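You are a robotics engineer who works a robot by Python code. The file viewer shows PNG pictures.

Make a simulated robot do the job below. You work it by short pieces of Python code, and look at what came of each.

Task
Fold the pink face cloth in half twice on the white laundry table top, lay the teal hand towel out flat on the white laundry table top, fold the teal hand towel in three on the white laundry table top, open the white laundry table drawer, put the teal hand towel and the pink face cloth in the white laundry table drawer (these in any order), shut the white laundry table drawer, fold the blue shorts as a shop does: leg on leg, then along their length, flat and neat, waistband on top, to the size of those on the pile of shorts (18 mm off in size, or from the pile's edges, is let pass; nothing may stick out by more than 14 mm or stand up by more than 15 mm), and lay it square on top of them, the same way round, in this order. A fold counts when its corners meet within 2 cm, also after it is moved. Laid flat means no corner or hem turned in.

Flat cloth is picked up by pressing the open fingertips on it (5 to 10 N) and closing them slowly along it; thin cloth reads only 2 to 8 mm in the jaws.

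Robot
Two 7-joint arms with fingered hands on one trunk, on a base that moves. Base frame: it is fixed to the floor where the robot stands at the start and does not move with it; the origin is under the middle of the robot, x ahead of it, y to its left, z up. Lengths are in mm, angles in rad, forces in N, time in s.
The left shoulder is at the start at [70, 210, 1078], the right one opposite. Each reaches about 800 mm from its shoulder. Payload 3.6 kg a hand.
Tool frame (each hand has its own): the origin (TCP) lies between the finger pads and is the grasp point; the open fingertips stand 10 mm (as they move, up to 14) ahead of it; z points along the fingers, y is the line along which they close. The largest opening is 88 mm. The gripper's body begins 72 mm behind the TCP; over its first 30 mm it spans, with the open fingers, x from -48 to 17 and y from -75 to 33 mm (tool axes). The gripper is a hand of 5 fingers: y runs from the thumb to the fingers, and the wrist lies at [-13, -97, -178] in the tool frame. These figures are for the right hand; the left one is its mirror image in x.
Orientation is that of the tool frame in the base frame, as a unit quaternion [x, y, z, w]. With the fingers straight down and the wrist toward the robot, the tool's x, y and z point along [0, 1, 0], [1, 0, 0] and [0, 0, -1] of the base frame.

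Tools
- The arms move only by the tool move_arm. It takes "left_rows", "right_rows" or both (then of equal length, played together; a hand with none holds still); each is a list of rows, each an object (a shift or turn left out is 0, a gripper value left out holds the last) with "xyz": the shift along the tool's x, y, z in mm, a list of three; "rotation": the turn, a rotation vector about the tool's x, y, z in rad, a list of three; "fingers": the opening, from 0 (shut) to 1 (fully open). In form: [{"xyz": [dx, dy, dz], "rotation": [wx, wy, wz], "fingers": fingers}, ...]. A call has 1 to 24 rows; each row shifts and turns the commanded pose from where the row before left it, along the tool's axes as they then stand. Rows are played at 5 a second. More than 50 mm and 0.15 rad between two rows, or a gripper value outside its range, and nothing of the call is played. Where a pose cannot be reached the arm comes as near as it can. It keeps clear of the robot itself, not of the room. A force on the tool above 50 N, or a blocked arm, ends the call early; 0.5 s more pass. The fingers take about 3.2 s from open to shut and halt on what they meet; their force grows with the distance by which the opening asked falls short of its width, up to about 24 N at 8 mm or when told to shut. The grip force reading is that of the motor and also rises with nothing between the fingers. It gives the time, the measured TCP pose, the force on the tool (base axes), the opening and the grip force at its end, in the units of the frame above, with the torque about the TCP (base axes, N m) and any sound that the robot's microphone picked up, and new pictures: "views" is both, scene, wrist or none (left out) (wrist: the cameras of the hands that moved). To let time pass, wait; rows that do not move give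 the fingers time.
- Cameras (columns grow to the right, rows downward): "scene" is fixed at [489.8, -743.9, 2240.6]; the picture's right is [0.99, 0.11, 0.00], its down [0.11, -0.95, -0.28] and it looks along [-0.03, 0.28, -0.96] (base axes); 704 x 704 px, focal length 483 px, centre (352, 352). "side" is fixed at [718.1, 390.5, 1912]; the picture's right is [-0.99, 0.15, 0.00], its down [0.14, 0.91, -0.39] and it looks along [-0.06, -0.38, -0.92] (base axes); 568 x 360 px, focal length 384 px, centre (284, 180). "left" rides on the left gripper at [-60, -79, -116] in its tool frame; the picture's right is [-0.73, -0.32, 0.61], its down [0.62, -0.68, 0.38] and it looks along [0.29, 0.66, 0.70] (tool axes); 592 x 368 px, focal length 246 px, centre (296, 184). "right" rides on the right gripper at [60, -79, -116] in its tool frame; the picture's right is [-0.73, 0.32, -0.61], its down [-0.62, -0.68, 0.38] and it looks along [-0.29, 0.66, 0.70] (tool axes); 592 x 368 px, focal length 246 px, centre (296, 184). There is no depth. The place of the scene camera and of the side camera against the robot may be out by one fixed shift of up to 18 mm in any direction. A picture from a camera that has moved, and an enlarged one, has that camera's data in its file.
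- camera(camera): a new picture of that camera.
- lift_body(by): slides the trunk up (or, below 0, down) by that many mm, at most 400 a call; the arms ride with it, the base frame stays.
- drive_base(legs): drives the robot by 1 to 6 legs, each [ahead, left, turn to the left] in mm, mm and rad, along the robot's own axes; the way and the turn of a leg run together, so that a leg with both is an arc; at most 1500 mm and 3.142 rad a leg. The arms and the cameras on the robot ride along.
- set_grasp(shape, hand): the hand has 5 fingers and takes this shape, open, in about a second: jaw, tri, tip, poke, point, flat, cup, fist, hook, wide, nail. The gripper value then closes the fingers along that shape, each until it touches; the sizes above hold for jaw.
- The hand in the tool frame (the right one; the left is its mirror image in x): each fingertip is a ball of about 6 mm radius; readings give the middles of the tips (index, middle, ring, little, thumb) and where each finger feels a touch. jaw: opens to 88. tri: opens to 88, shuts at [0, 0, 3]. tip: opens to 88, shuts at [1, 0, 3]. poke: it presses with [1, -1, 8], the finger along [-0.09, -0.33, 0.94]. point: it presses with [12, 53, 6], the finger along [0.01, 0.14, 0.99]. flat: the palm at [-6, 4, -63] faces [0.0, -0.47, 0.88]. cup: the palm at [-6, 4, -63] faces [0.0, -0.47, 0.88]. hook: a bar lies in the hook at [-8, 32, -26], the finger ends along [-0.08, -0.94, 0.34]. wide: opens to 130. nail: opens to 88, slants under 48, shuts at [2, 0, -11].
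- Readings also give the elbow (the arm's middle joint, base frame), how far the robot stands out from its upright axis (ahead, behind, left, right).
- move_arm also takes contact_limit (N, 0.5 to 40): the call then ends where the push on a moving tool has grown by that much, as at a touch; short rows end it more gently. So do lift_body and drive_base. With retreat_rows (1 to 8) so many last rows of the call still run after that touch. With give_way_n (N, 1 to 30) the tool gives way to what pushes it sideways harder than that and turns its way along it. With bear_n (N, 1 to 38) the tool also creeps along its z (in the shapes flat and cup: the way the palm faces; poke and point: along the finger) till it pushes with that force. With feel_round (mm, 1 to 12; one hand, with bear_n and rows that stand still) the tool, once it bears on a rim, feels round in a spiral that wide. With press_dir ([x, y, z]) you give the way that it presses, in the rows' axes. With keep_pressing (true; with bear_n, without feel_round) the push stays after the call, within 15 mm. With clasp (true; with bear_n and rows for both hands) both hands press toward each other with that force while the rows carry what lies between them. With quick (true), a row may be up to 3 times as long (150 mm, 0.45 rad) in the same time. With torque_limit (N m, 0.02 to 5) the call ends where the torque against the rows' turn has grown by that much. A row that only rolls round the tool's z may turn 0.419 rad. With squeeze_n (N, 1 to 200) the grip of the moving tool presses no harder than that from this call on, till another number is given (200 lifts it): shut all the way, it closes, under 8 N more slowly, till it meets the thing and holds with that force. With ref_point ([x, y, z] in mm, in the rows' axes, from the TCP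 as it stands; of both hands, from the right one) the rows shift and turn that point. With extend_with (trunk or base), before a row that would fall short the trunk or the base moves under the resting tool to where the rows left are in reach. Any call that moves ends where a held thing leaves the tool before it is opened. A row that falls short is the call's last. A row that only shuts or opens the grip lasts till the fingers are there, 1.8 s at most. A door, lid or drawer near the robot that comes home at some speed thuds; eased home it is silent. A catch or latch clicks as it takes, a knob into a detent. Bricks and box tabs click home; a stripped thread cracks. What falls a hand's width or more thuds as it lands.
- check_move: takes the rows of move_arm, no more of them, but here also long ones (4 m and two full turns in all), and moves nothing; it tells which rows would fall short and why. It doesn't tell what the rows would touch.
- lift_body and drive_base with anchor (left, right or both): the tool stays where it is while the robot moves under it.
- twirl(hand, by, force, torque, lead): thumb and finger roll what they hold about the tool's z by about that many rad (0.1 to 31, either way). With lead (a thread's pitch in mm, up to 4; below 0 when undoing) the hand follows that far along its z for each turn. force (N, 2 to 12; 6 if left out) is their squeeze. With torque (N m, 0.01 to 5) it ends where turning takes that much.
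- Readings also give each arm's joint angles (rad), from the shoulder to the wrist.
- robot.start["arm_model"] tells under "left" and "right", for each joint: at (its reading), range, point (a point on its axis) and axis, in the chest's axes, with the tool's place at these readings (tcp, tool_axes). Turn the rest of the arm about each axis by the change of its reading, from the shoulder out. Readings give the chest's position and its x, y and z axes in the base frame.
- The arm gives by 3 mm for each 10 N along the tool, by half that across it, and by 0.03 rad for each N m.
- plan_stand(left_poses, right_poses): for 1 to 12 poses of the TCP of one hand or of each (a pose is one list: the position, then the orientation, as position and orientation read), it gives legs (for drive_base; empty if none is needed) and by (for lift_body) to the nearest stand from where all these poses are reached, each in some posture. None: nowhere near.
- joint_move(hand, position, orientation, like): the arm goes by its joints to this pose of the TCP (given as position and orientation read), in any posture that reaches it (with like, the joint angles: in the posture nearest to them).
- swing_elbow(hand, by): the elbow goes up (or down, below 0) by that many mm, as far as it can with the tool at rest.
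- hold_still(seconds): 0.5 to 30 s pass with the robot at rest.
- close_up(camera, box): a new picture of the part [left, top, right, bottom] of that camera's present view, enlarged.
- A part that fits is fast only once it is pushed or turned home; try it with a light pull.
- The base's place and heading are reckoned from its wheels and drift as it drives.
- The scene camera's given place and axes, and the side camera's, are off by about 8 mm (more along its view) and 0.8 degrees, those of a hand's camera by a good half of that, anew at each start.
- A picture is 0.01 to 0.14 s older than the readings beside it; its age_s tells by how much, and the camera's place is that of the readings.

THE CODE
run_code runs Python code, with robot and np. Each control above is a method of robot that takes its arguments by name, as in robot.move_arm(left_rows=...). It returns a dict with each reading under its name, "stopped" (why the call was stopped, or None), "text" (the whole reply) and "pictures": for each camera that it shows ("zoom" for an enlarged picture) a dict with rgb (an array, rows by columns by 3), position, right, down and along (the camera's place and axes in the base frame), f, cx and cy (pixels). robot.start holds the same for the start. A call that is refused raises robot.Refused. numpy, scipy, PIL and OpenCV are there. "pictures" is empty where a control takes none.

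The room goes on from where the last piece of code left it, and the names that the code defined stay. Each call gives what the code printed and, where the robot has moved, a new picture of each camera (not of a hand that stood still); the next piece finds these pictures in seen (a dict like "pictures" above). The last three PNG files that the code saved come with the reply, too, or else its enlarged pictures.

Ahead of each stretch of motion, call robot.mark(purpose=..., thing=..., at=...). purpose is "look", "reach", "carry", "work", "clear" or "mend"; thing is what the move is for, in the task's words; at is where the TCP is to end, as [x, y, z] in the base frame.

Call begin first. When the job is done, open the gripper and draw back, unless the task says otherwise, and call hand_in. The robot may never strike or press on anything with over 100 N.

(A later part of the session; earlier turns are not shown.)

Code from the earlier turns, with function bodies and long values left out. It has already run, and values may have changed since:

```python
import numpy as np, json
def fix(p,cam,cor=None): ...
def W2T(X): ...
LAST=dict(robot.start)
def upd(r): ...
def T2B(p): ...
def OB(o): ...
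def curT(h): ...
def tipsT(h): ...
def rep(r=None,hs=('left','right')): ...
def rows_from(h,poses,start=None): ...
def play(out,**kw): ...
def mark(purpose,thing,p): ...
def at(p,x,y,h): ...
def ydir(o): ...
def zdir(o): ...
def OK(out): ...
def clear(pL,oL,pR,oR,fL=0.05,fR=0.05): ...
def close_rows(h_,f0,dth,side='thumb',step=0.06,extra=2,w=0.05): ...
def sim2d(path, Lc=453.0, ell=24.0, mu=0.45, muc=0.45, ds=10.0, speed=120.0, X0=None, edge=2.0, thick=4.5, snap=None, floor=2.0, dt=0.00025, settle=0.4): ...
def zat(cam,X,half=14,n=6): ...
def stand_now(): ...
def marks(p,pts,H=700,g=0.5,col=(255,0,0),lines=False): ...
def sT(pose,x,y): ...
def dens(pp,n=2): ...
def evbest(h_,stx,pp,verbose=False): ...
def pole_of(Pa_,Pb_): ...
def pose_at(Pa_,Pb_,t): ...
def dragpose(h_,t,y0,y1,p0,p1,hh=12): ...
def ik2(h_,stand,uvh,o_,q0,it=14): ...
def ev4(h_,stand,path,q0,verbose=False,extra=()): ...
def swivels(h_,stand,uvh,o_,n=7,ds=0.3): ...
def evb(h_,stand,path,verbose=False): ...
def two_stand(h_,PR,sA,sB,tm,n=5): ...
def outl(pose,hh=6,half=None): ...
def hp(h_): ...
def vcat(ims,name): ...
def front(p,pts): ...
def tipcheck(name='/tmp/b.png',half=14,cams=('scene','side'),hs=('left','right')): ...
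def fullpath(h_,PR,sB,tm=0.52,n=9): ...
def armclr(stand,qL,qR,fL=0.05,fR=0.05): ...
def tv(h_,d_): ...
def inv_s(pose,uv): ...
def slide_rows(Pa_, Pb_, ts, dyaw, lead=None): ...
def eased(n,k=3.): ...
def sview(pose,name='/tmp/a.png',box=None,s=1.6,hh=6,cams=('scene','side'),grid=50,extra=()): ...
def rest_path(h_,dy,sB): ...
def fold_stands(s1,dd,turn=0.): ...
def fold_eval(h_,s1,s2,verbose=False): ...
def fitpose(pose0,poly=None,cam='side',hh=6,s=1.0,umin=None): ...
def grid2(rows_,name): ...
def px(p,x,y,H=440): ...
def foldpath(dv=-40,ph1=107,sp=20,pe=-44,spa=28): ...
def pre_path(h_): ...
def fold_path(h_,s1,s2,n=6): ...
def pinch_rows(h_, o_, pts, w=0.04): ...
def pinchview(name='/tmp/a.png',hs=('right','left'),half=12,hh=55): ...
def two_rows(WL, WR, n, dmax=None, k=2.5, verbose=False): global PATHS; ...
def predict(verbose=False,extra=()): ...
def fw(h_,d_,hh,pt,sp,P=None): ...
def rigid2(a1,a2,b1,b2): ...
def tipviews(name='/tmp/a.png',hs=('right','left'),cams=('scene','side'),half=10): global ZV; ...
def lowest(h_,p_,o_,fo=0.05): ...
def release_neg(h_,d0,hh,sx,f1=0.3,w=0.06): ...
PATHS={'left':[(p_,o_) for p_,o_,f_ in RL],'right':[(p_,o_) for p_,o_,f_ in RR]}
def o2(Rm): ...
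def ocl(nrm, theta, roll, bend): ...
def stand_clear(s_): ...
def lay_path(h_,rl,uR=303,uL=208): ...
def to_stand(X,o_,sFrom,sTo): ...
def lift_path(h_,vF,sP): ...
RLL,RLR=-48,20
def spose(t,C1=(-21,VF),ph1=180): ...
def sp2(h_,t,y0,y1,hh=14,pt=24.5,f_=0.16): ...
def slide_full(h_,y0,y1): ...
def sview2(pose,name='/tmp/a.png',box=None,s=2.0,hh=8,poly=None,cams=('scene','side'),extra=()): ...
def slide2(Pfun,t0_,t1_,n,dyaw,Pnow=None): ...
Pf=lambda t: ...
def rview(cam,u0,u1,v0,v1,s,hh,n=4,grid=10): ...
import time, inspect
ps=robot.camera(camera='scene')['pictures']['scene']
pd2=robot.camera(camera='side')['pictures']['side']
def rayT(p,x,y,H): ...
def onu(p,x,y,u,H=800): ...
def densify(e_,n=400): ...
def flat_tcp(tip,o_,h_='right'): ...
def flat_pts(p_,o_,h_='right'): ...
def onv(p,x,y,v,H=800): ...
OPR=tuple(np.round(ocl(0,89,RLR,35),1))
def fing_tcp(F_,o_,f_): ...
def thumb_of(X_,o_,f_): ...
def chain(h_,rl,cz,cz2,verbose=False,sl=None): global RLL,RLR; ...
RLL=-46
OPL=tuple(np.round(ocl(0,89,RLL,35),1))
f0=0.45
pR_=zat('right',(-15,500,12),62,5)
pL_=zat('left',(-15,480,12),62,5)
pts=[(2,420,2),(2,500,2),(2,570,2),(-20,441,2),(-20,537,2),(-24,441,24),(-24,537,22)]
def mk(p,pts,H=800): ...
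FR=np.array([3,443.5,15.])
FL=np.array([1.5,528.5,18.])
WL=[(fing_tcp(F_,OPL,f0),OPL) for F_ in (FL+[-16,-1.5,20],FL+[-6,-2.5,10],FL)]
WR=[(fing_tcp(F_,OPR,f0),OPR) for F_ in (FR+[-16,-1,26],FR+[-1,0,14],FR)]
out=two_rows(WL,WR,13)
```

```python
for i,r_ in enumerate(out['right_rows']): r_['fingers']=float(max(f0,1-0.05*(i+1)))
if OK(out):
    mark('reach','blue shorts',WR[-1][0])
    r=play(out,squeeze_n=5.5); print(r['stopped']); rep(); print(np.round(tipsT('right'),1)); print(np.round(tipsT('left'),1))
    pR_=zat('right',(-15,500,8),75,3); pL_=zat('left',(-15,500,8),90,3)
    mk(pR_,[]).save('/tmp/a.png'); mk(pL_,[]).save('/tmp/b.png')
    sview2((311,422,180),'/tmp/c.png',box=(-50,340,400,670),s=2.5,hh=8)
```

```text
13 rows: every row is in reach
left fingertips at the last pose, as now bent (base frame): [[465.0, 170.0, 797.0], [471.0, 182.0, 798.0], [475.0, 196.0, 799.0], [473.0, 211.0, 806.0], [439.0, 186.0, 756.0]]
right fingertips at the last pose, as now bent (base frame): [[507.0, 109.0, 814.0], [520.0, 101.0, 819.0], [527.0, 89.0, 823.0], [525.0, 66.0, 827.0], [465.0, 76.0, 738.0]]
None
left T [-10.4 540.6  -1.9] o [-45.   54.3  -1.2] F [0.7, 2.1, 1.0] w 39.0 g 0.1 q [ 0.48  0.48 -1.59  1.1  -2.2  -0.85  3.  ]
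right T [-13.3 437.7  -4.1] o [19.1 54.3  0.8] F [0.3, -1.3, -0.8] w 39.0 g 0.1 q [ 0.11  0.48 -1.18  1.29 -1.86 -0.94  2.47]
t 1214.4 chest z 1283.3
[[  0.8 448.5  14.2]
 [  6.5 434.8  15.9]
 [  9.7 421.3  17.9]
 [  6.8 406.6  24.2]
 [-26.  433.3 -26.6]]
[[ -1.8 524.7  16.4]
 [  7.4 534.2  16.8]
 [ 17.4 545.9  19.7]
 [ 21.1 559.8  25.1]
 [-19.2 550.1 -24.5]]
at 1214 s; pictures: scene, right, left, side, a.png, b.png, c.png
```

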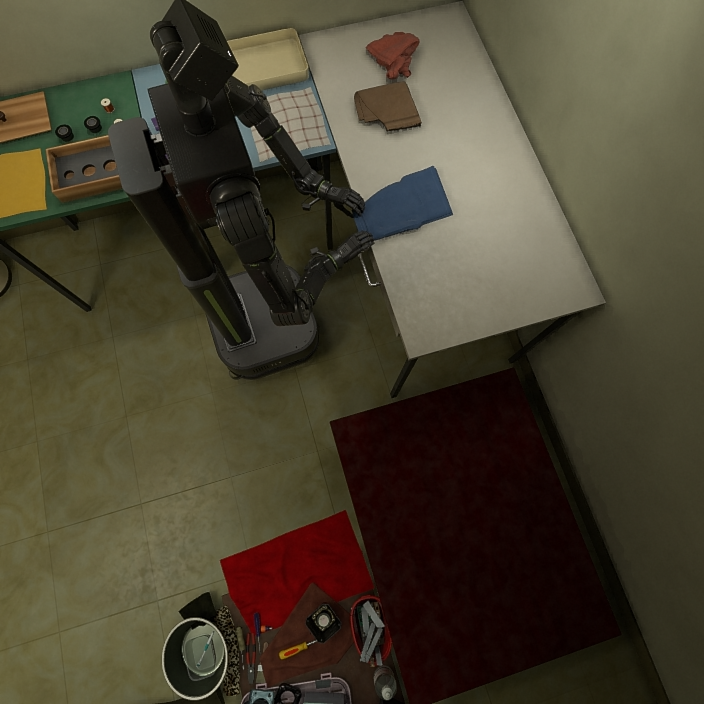

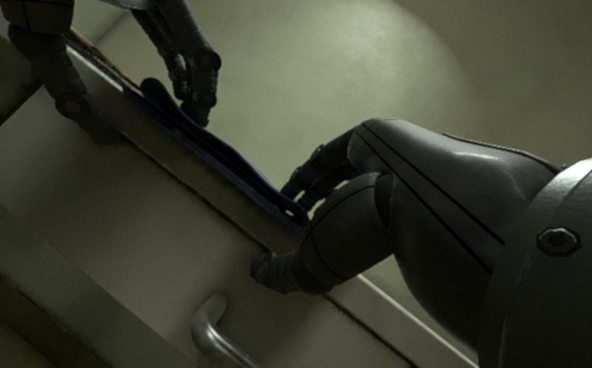

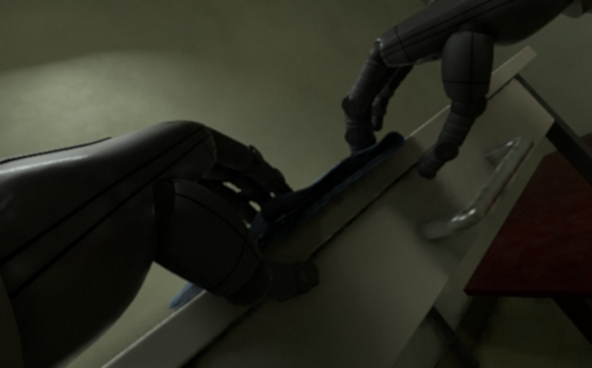

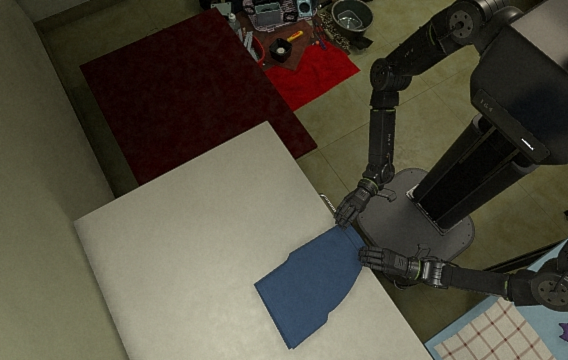

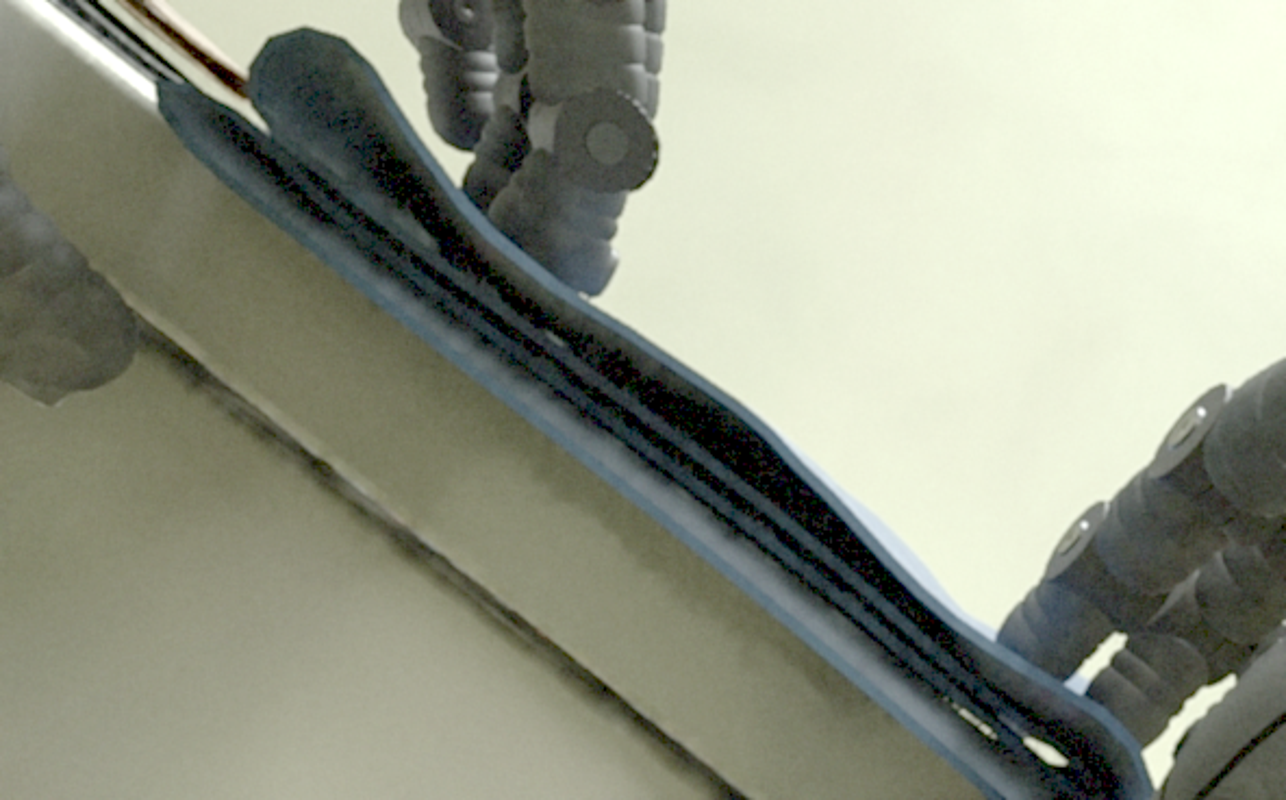

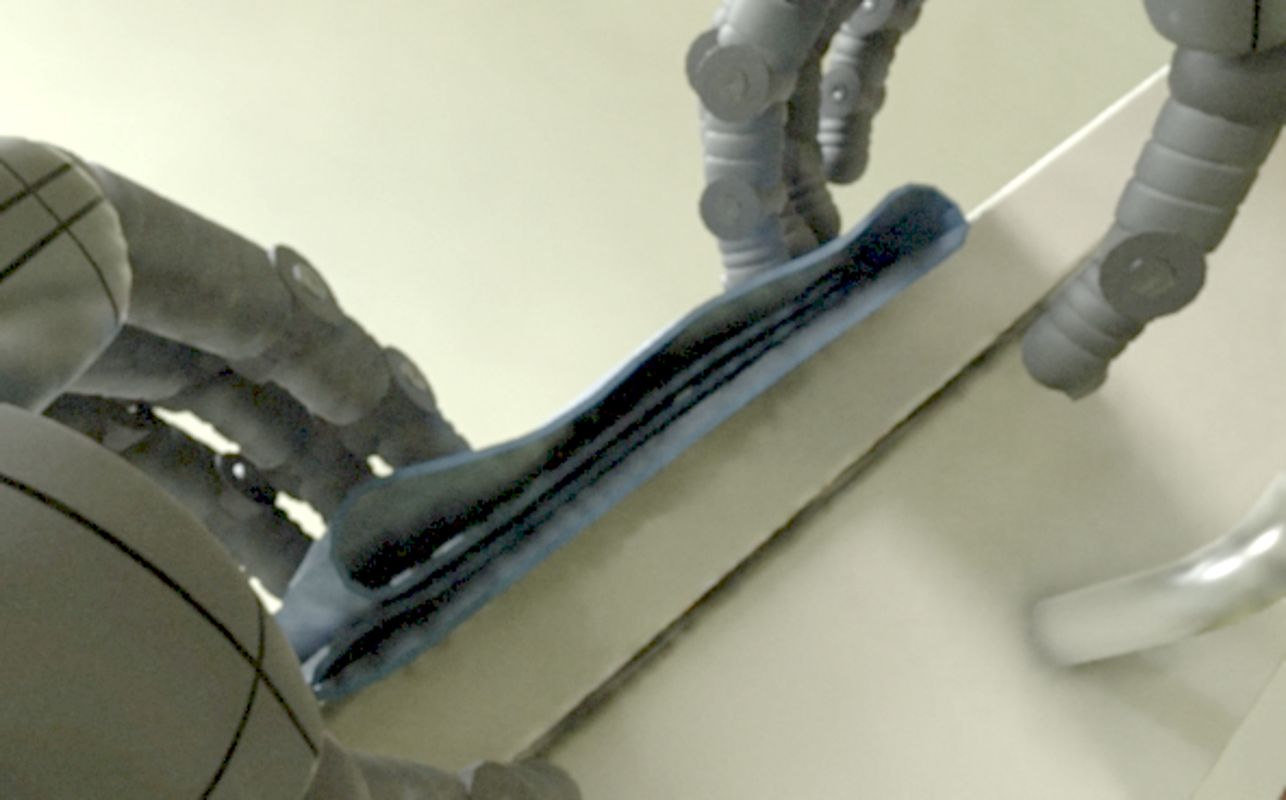

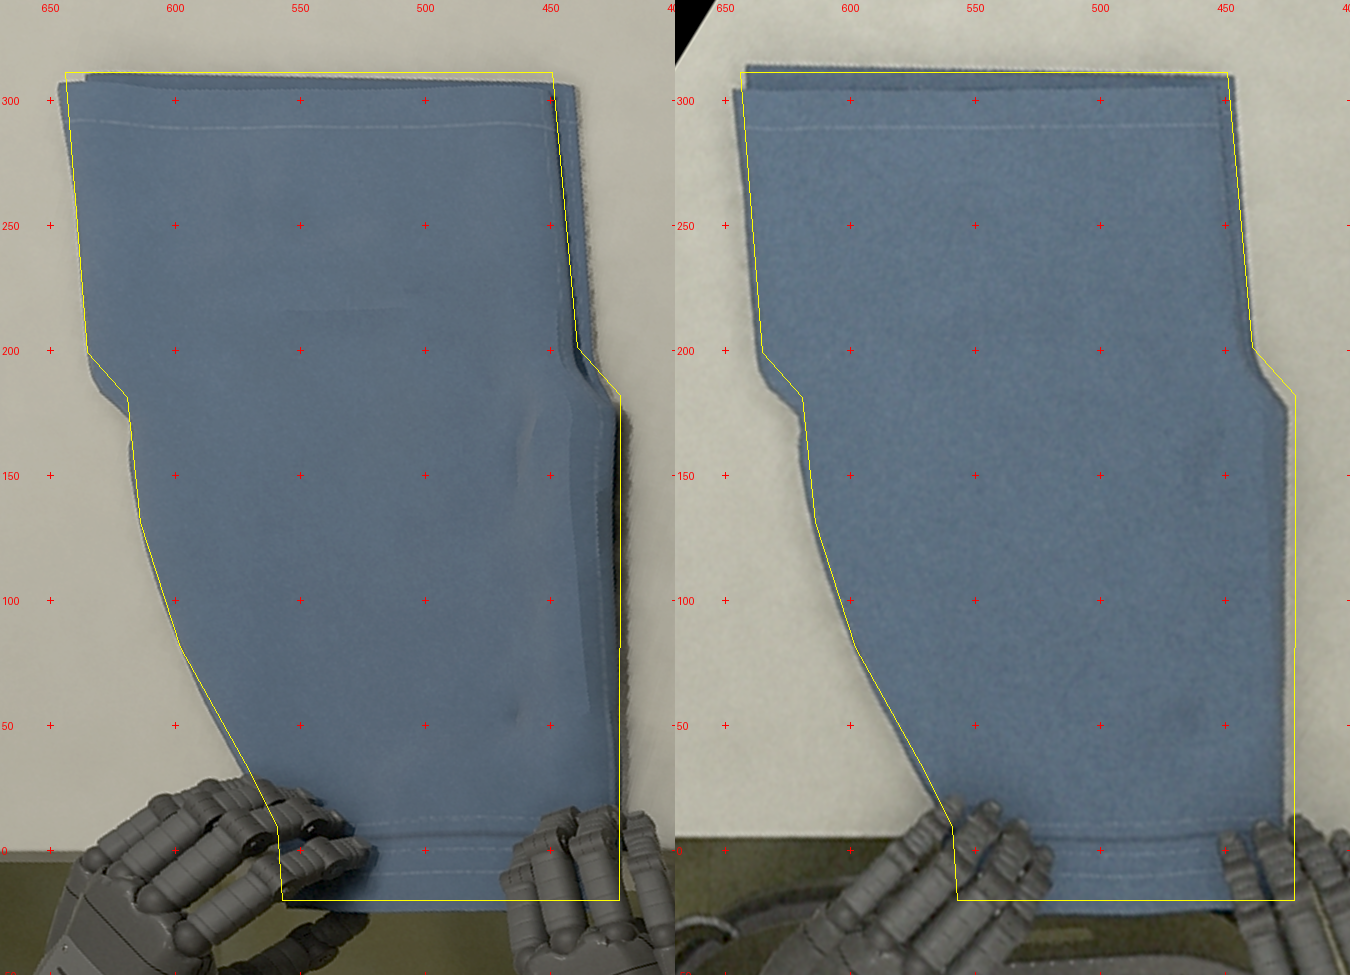

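```python
rl_=close_rows('left',f0,(0,0,0.5),side='finger',extra=3,w=0.11); rr_=close_rows('right',f0,(0,0,0.5),side='finger',extra=3,w=0.07)
out={'left_rows':rl_,'right_rows':rr_}; print(len(rl_),[round(r_['fingers'],2) for r_ in rl_])
if OK(out):
    mark('reach','blue shorts',fing_tcp(FR,OPR,0.07))
    r=play(out,squeeze_n=5.5); print(r['stopped']); rep(); print(np.round(tipsT('right'),1)); print(np.round(tipsT('left'),1))
    print([l_ for l_ in r['text'].split('\n') if 'touch' in l_ or 'feel' in l_])
    pR_=zat('right',(-15,500,8),85,3); pL_=zat('left',(-15,500,8),100,3)
    mk(pR_,[]).save('/tmp/a.png'); mk(pL_,[]).save('/tmp/b.png')
    sview2((311,422,180),'/tmp/c.png',box=(-50,340,400,670),s=2.5,hh=8)
```

```text
11 [0.39, 0.33, 0.27, 0.21, 0.15, 0.09, 0.03, 0.0, 0.0, 0.0, 0.0]
11 rows: every row is in reach
left fingertips at the last pose, as now bent (base frame): [[473.0, 166.0, 810.0], [479.0, 179.0, 810.0], [483.0, 193.0, 812.0], [481.0, 208.0, 818.0], [447.0, 183.0, 769.0]]
right fingertips at the last pose, as now bent (base frame): [[505.0, 107.0, 808.0], [515.0, 97.0, 809.0], [523.0, 85.0, 811.0], [526.0, 70.0, 818.0], [486.0, 82.0, 767.0]]
None
left T [ -4.2 534.2  11.1] o [-45.   54.2  -1.3] F [1.4, 2.4, 0.9] w 7.2 g 5.9 q [ 0.5   0.49 -1.57  1.16 -2.18 -0.8   2.98]
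right T [ -3.2 440.8  10.1] o [19.1 54.3  0.8] F [1.5, -0.8, -0.6] w 7.2 g 5.7 q [ 0.12  0.49 -1.16  1.35 -1.83 -0.9   2.42]
t 1217.4 chest z 1283.3
[[  1.  448.   13.8]
 [  6.8 433.5  15.6]
 [  6.4 420.5  10.1]
 [  4.  404.1  18.5]
 [ -7.7 439.    1.5]]
[[ -2.7 525.3  17.4]
 [  7.6 535.4  16. ]
 [ 14.1 548.6  13.2]
 [ 18.1 562.3  21.7]
 [ -6.6 535.5   3.2]]
[]
at 1217 s; pictures: scene, right, left, side, a.png, b.png, c.png
```

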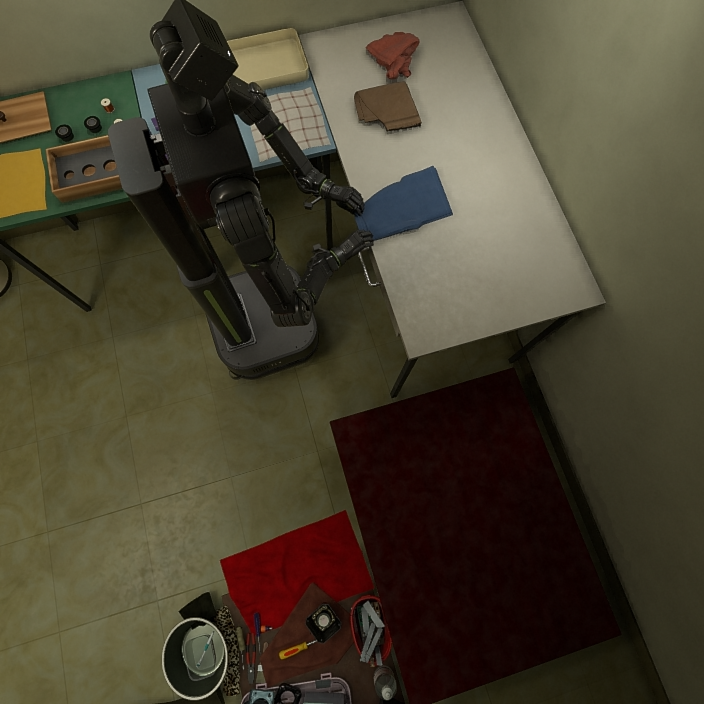

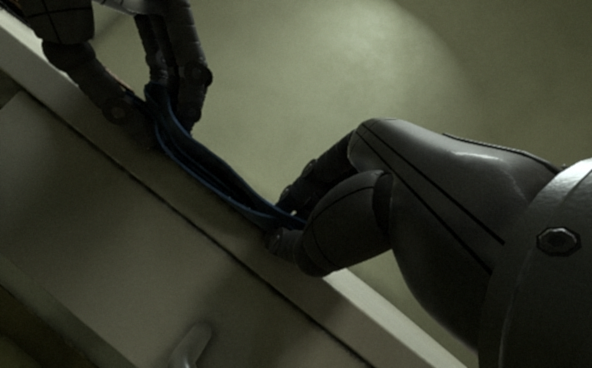

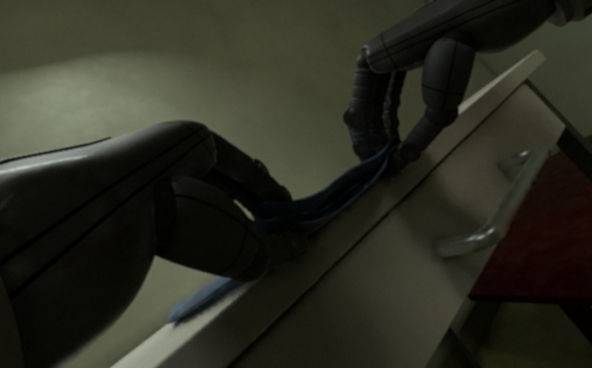

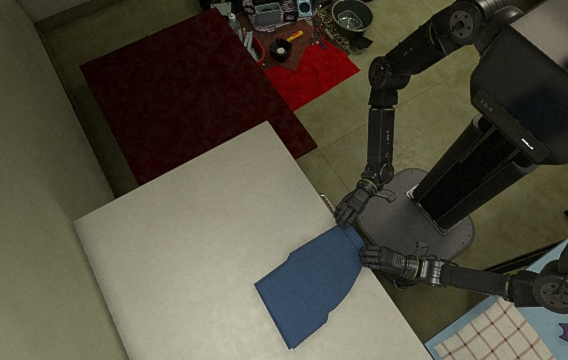

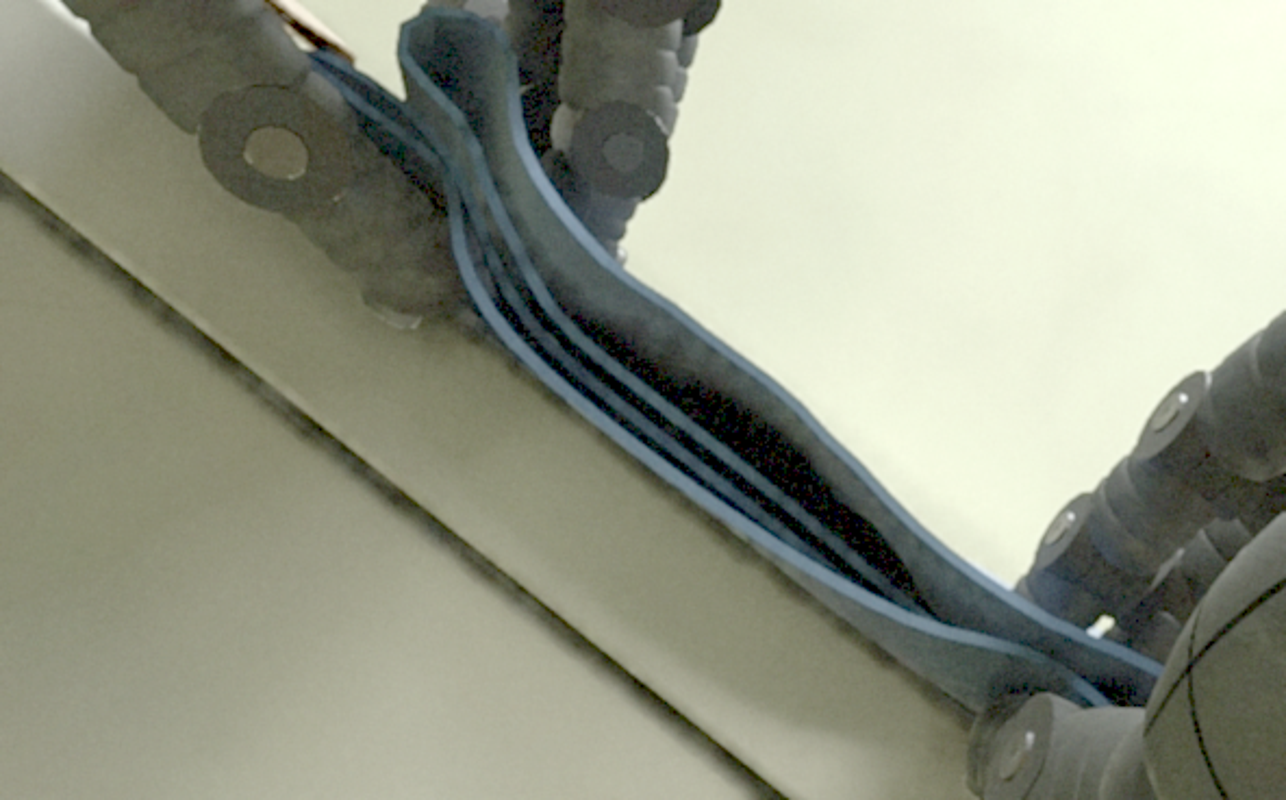

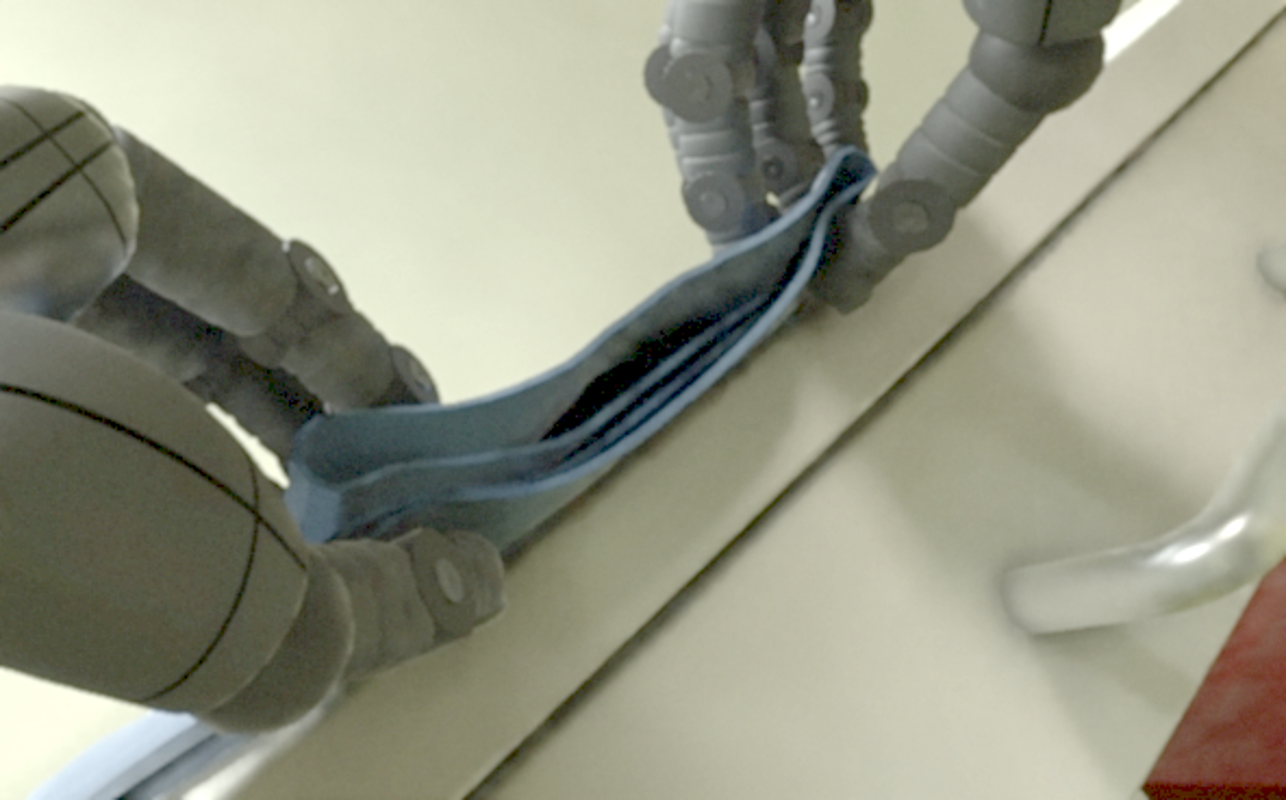

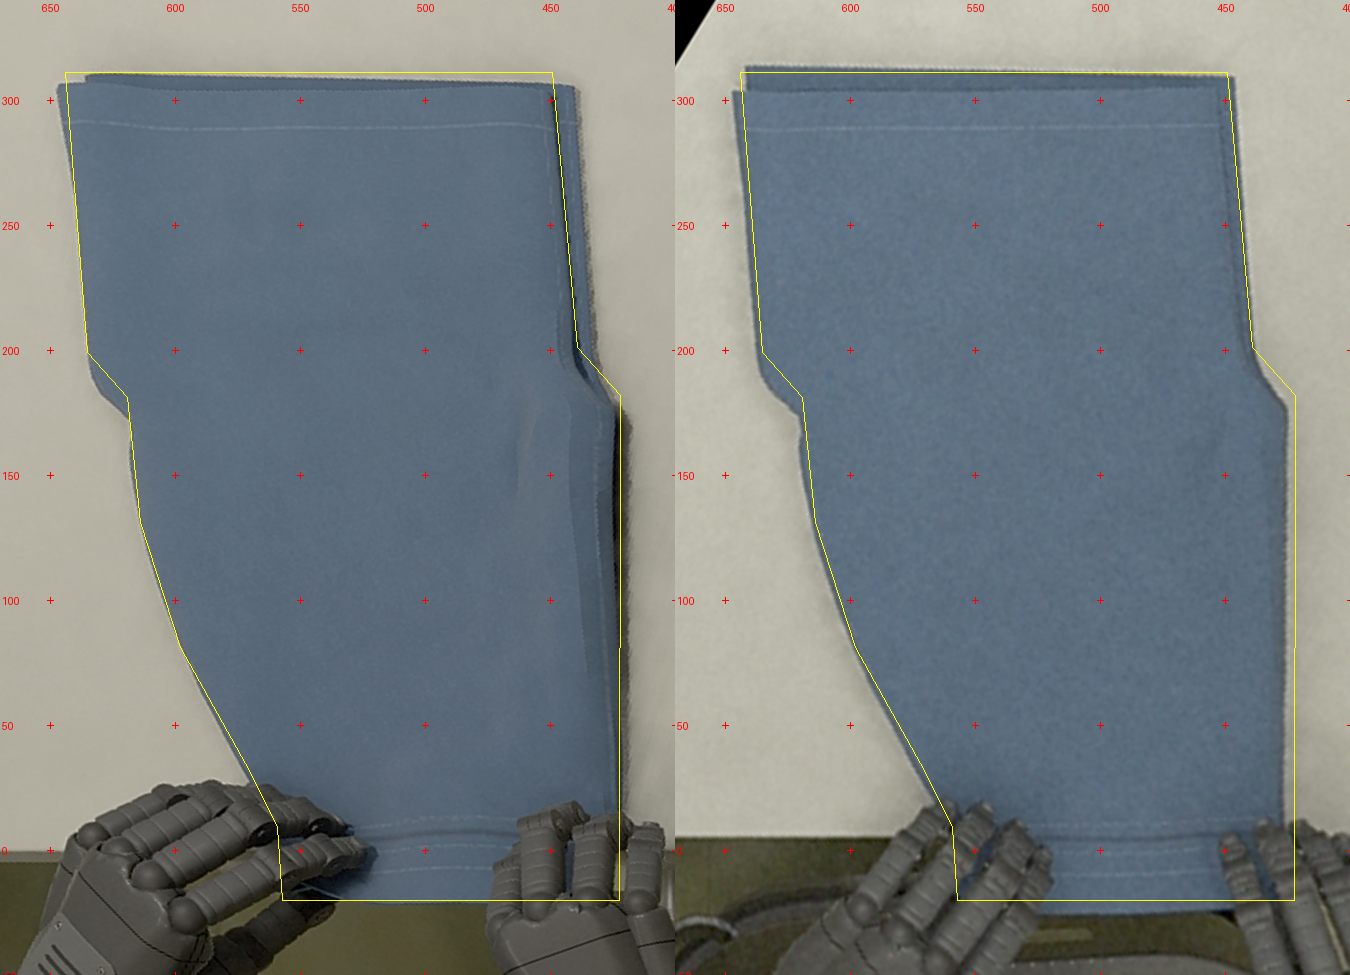

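```python
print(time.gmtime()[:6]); rep()
sN=np.array(stand_now()); print(sN)
GL,oGL=curT('left'); GR,oGR=curT('right'); print(GL,GR,np.linalg.norm(GL-GR))
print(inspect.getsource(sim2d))
for h_ in ('left','right'):
    pp=[curT(h_)]+lift_path(h_,424,stand_now())[2:]
    s2,q2=ev4(h_,stand_now(),dens(pp,4),LAST[h_+'_joint angles'],False); print(h_,round(s2,2),q2[-1].round(2))
    print([ (np.round(p_[0]).tolist(),np.round(p_[1]).tolist()) for p_ in pp])
```

```text
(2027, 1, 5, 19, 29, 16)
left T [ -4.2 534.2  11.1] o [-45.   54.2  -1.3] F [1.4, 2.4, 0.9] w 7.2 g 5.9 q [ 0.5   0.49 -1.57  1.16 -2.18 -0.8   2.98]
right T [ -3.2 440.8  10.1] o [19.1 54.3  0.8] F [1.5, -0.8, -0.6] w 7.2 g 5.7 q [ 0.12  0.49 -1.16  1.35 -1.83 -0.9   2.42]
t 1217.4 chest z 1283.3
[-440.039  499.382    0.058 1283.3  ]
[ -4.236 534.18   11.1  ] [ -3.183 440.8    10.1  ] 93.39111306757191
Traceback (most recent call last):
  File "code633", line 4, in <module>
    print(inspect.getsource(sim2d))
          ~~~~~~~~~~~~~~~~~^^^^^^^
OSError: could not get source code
at 1217 s; pictures: none, as the robot has not moved
```

```python
print(type(sim2d))
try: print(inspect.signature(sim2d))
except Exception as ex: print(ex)
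for h_ in ('left','right'):
    pp=[curT(h_)]+lift_path(h_,424,stand_now())[2:]
    s2,q2=ev4(h_,stand_now(),dens(pp,4),LAST[h_+'_joint angles'],False); print(h_,round(s2,2),q2[-1].round(2))
    print([ (np.round(p_[0]).tolist(),np.round(p_[1]).tolist()) for p_ in pp])
    print([ (np.round(p_[0]).tolist(),np.round(p_[1]).tolist()) for p_ in lay_path(h_,RLL if h_=='left' else RLR)])
print('scene cam',W2T(np.array(fix(ps,'scene')['position'])).round(0),'side cam',W2T(np.array(fix(pd2,'side')['position'])).round(0))
```

```text
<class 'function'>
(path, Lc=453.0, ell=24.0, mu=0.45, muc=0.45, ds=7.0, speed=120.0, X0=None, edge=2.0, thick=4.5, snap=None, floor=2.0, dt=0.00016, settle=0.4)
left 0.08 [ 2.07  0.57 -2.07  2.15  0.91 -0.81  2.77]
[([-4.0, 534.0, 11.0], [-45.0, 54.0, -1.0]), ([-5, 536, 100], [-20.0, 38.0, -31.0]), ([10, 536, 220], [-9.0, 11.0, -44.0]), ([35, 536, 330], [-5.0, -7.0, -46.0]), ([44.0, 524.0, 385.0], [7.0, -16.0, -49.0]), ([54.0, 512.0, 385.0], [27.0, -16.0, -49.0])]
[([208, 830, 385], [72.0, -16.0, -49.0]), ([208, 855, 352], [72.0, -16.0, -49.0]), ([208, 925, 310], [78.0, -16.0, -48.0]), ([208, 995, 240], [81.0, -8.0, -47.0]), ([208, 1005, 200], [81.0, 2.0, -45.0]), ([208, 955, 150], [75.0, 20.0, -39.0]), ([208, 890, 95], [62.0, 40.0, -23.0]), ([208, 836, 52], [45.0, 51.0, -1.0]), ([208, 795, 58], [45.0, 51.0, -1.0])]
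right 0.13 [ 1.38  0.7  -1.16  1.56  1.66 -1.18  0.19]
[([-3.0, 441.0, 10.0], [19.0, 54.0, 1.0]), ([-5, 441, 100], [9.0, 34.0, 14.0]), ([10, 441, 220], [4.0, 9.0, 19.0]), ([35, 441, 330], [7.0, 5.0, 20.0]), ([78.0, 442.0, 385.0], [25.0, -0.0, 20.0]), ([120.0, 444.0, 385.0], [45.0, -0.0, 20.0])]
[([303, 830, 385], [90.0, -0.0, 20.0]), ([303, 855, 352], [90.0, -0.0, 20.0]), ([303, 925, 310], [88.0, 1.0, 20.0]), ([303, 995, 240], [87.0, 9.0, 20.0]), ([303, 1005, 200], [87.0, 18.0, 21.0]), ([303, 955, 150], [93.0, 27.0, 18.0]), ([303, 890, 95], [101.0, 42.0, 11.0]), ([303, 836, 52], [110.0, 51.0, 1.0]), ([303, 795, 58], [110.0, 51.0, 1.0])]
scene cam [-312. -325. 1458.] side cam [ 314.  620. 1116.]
at 1217 s; pictures: none, as the robot has not moved
```

```python
WL=lift_path('left',424,stand_now())[2:]; WR=lift_path('right',424,stand_now())[2:]
WL=[((-5,534.5,35),ocl(0,82,RLL,33))]+WL; WR=[((-4,441,35),ocl(0,82,RLR,33))]+WR
out=two_rows(WL,WR,24,dmax=93.4)
res=predict(); print(OK(out))
print(min(clear(a_[0],a_[1],b_[0],b_[1],0.08,0.08)[0] for a_,b_ in zip(PATHS['left'],PATHS['right'])))
for a_,b_ in zip(PATHS['left'],PATHS['right']): print(a_[0].round(0),np.round(a_[1]),b_[0].round(0),np.round(b_[1]),round(np.linalg.norm(a_[0]-b_[0]),1))
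```

```text
max step [np.float64(26.9), np.float64(27.4)] max turn [np.float64(0.113), np.float64(0.129)] spacing [93.4 93.4 93.4]
left score 0.08 [ 2.07  0.57 -2.07  2.15  0.91 -0.81  2.78]
right score 0.13 [ 1.4   0.71 -1.18  1.56  1.67 -1.17  0.19]
arm clearance 58
24 rows: every row is in reach
left fingertips at the last pose, as now bent (base frame): [[532.0, 182.0, 1164.0], [522.0, 185.0, 1154.0], [510.0, 187.0, 1147.0], [498.0, 199.0, 1144.0], [517.0, 172.0, 1166.0]]
right fingertips at the last pose, as now bent (base frame): [[605.0, 152.0, 1164.0], [618.0, 148.0, 1158.0], [628.0, 137.0, 1156.0], [643.0, 133.0, 1162.0], [603.0, 135.0, 1164.0]]
True
57.9
[ -4. 534.  17.] [-43.  54.  -3.] [ -3. 441.  16.] [19. 53.  2.] 93.4
[ -5. 534.  28.] [-40.  52.  -7.] [ -4. 441.  28.] [17. 51.  3.] 93.4
[ -5. 535.  41.] [-37.  50. -11.] [ -4. 441.  42.] [16. 48.  5.] 93.4
[ -5. 535.  53.] [-33.  48. -16.] [ -4. 441.  54.] [14. 45.  7.] 93.4
[ -5. 535.  65.] [-29.  45. -21.] [ -5. 441.  65.] [13. 42.  9.] 93.4
[ -5. 535.  77.] [-25.  43. -25.] [ -5. 442.  77.] [11. 39. 11.] 93.4
[ -5. 535.  90.] [-22.  40. -29.] [ -5. 442.  90.] [10. 36. 13.] 93.4
[ -5. 535. 107.] [-19.  36. -33.] [ -5. 442. 107.] [ 8. 32. 14.] 93.4
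[ -3. 535. 128.] [-16.  31. -36.] [ -3. 442. 128.] [ 7. 27. 16.] 93.4
[ -0. 535. 153.] [-13.  26. -39.] [ -0. 442. 153.] [ 6. 20. 17.] 93.4
[  4. 535. 180.] [-11.  20. -41.] [  4. 442. 180.] [ 5. 14. 18.] 93.4
[  8. 535. 206.] [ -9.  14. -43.] [  8. 442. 206.] [ 4. 10. 19.] 93.4
[ 12. 535. 231.] [ -8.   9. -44.] [ 12. 442. 231.] [ 4.  8. 19.] 93.4
[ 18. 535. 257.] [ -8.   5. -45.] [ 16. 442. 257.] [ 4.  7. 19.] 93.4
[ 24. 535. 282.] [ -7.   1. -45.] [ 21. 442. 282.] [ 5.  7. 20.] 93.4
[ 30. 535. 307.] [ -6.  -3. -46.] [ 27. 442. 307.] [ 6.  6. 20.] 93.4
[ 35. 535. 329.] [ -5.  -7. -46.] [ 35. 442. 329.] [ 7.  5. 20.] 93.4
[ 38. 534. 353.] [ -3. -11. -47.] [ 46. 441. 353.] [10.  3. 20.] 92.9
[ 41. 529. 375.] [  2. -15. -48.] [ 62. 442. 375.] [17.  1. 20.] 89.3
[ 44. 524. 385.] [  7. -16. -49.] [ 78. 442. 385.] [25. -0. 20.] 87.9
[ 47. 520. 385.] [ 12. -16. -49.] [ 91. 443. 385.] [31. -0. 20.] 88.7
[ 50. 516. 385.] [ 18. -16. -49.] [105. 443. 385.] [37. -0. 20.] 90.8
[ 53. 513. 385.] [ 24. -16. -49.] [115. 444. 385.] [42. -0. 20.] 93.4
[ 54. 511. 385.] [ 27. -16. -49.] [120. 444. 385.] [45.  0. 20.] 93.4
at 1217 s; pictures: scene, side
```

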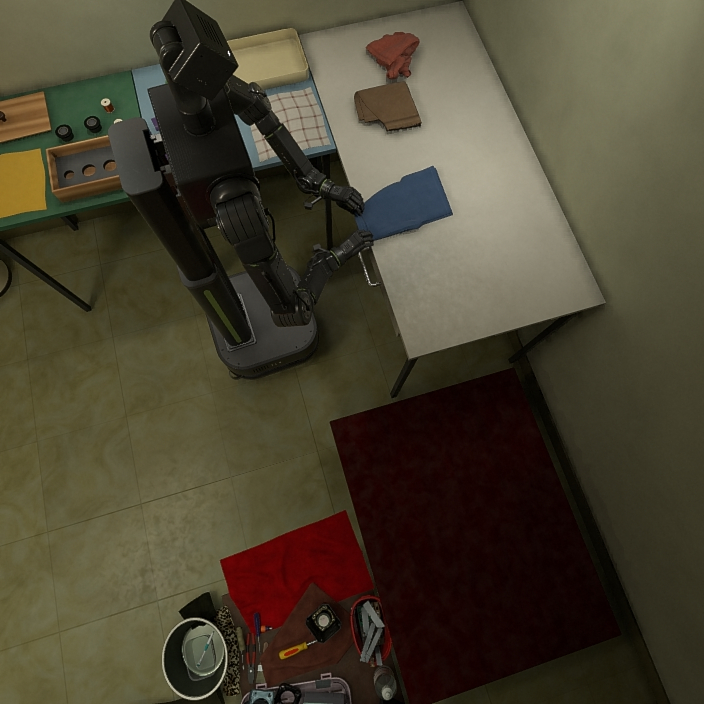

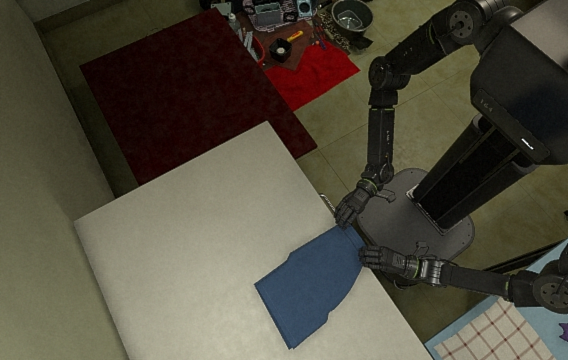

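```python
def fixgap(d0):
    global PATHS
    for i in range(len(PATHS['left'])):
        a_,b_=PATHS['left'][i][0],PATHS['right'][i][0]; m_=(a_+b_)/2; d_=(a_-b_)/np.linalg.norm(a_-b_)
        PATHS['left'][i]=(m_+d_*d0/2,PATHS['left'][i][1]); PATHS['right'][i]=(m_-d_*d0/2,PATHS['right'][i][1])
    return {h_+'_rows':rows_from(h_,[(T2B(p_),OB(o_),None) for p_,o_ in PATHS[h_]]) for h_ in PATHS}
out=fixgap(93.4); res=predict()
if OK(out):
    mark('carry','blue shorts',PATHS['right'][-1][0])
    r=play(out); print(r['stopped']); rep()
    marks(zat('scene',(80,500,230),75,2),[],H=800).save('/tmp/a.png'); marks(zat('side',(80,500,230),100,2),[],H=800).save('/tmp/b.png')
```

```text
left score 0.08 [ 2.07  0.57 -2.07  2.15  0.91 -0.81  2.77]
right score 0.13 [ 1.4   0.71 -1.18  1.56  1.67 -1.17  0.19]
arm clearance 62
24 rows: every row is in reach
left fingertips at the last pose, as now bent (base frame): [[531.0, 182.0, 1164.0], [522.0, 185.0, 1155.0], [509.0, 187.0, 1147.0], [497.0, 199.0, 1144.0], [517.0, 172.0, 1166.0]]
right fingertips at the last pose, as now bent (base frame): [[605.0, 152.0, 1164.0], [618.0, 148.0, 1159.0], [628.0, 137.0, 1156.0], [643.0, 133.0, 1162.0], [603.0, 135.0, 1164.0]]
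None
left T [ 54.  511.4 385.2] o [ 26.8 -16.5 -48.9] F [1.5, 2.7, -0.2] w 3.3 g 5.4 q [ 2.01  0.6  -2.    2.15  0.91 -0.86  2.73]
right T [120.  445.8 384.7] o [44.7 -0.3 20.2] F [-1.2, -0.2, -0.9] w 5.4 g 4.8 q [ 1.34  0.68 -1.08  1.56  1.61 -1.23  0.2 ]
t 1222.8 chest z 1283.6
at 1224 s; pictures: scene, right, left, side, a.png, b.png
```

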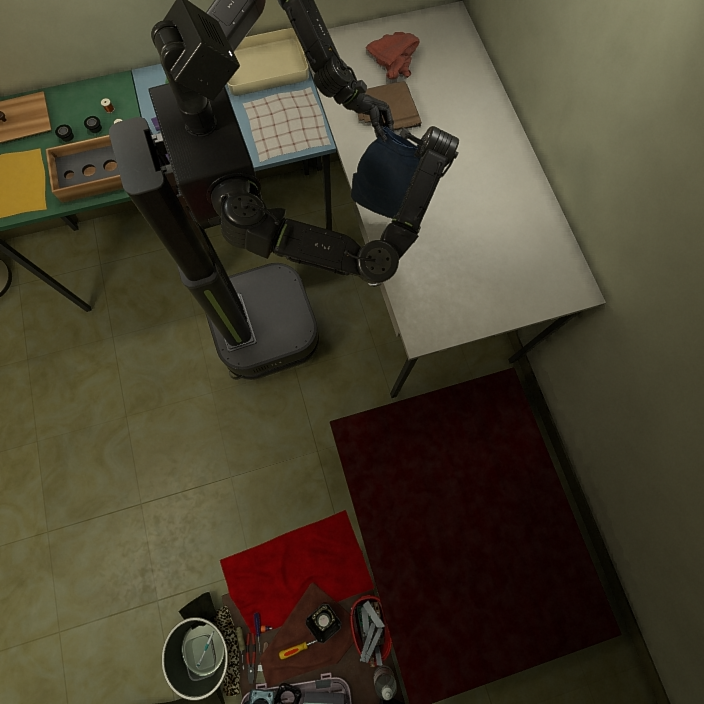

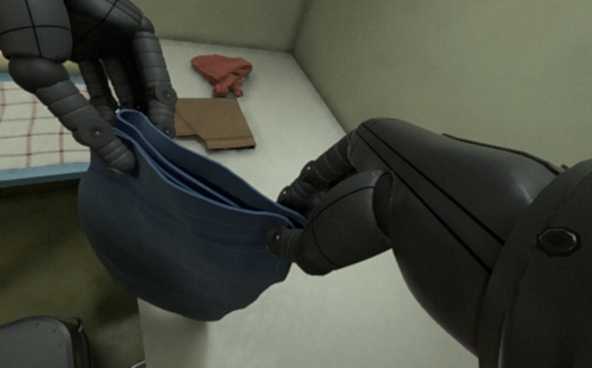

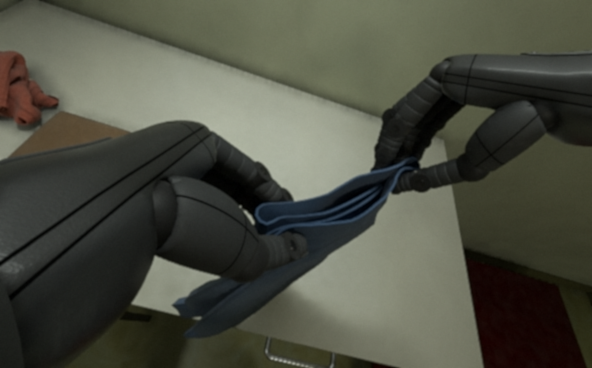

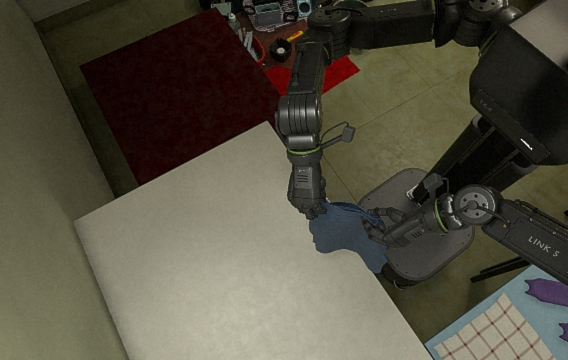

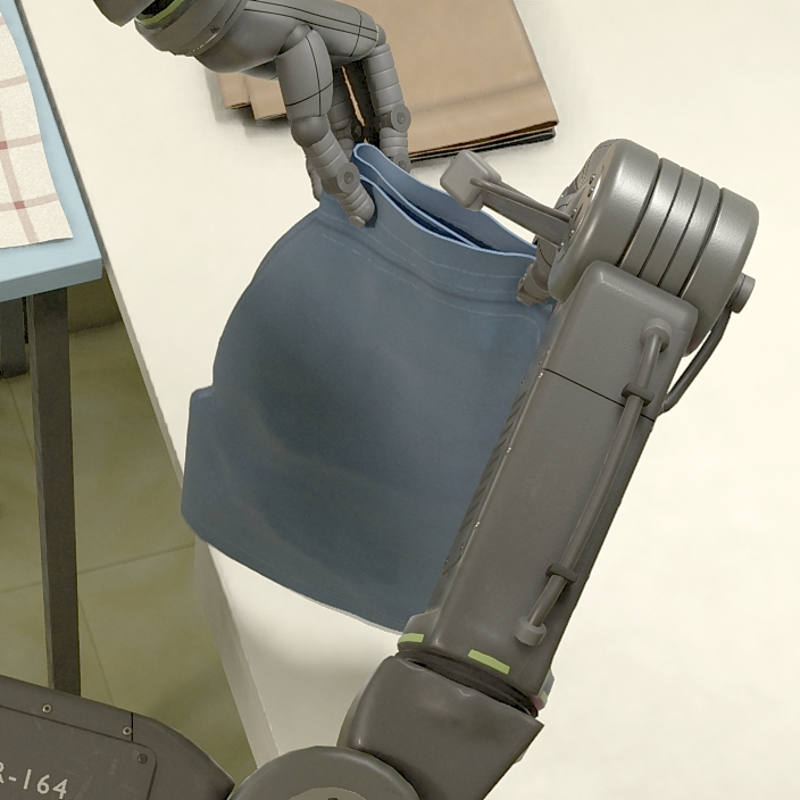

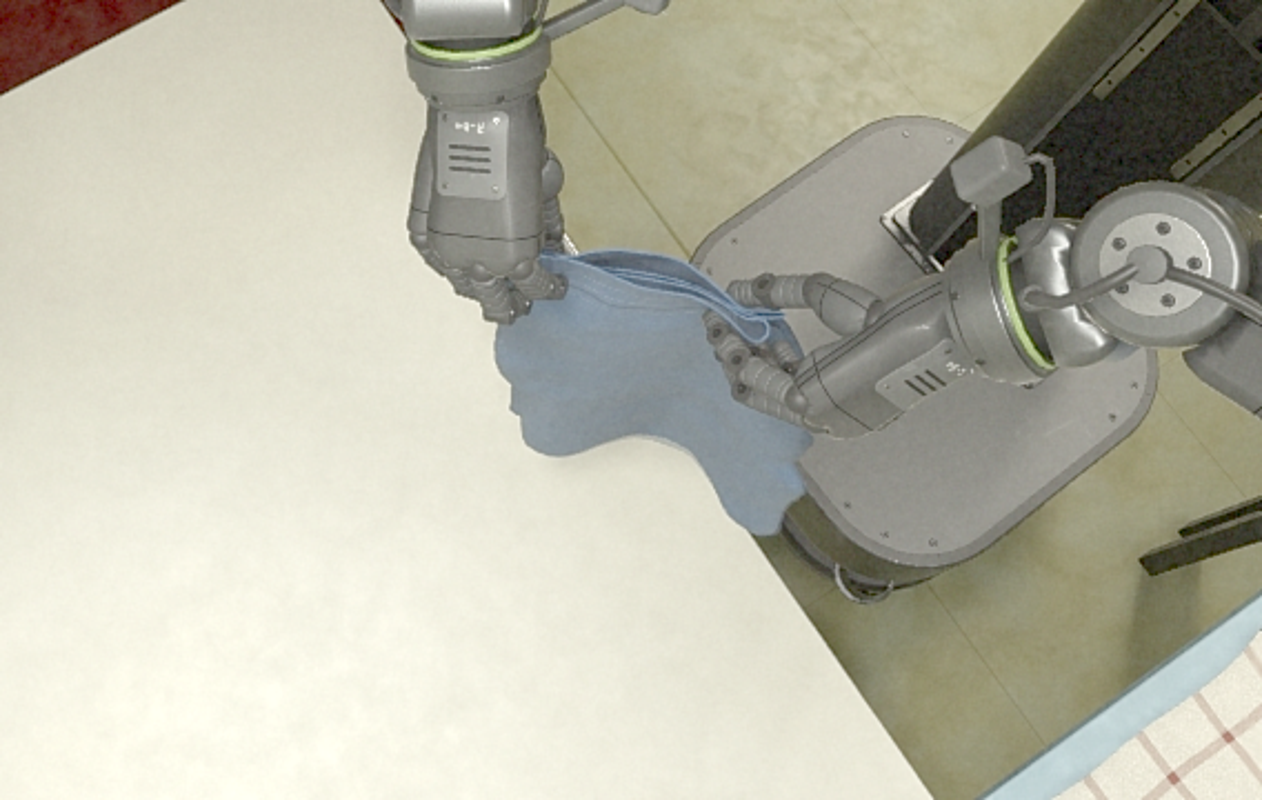

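```python
print(np.round(tipsT('left'),1)); print(np.round(tipsT('right'),1))
XL=curT('left')[0]; XR=curT('right')[0]
a1=marks(zat('right',XL+[0,0,-5],45,2),list(tipsT('left')),H=500); a2=marks(zat('scene',XL,16,2),list(tipsT('left')),H=500)
b1=marks(zat('left',XR+[0,0,-5],40,2),list(tipsT('right')),H=500); b2=marks(zat('side',(XL+XR)/2,32,2),list(tipsT('left'))+list(tipsT('right')),H=500)
grid2([[a1,a2],[b1,b2]],'/tmp/a.png')
marks(zat('left',(60,500,150),140,2),[],H=800).save('/tmp/b.png')
r=upd(robot.hold_still(seconds=0.5)); rep()
```

```text
[[ 62.3 510.2 385. ]
 [ 55.7 515.7 374.7]
 [ 44.1 523.5 367.8]
 [ 37.1 537.1 364.8]
 [ 46.6 506.5 385.4]]
[[119.2 455.4 383.3]
 [131.1 446.3 379. ]
 [136.8 431.5 376.3]
 [147.7 421.4 381.6]
 [113.2 440.3 382.7]]
left T [ 53.9 511.2 385.2] o [ 26.6 -16.5 -48.9] F [1.3, 2.7, 0.0] w 3.3 g 5.5 q [ 2.01  0.6  -2.    2.15  0.91 -0.85  2.73]
right T [119.9 445.7 384.5] o [44.6 -0.3 20. ] F [-1.1, -0.3, -0.8] w 5.4 g 4.8 q [ 1.34  0.68 -1.08  1.56  1.61 -1.23  0.2 ]
t 1224.8 chest z 1283.6
at 1225 s; pictures: scene, side, a.png, b.png
```

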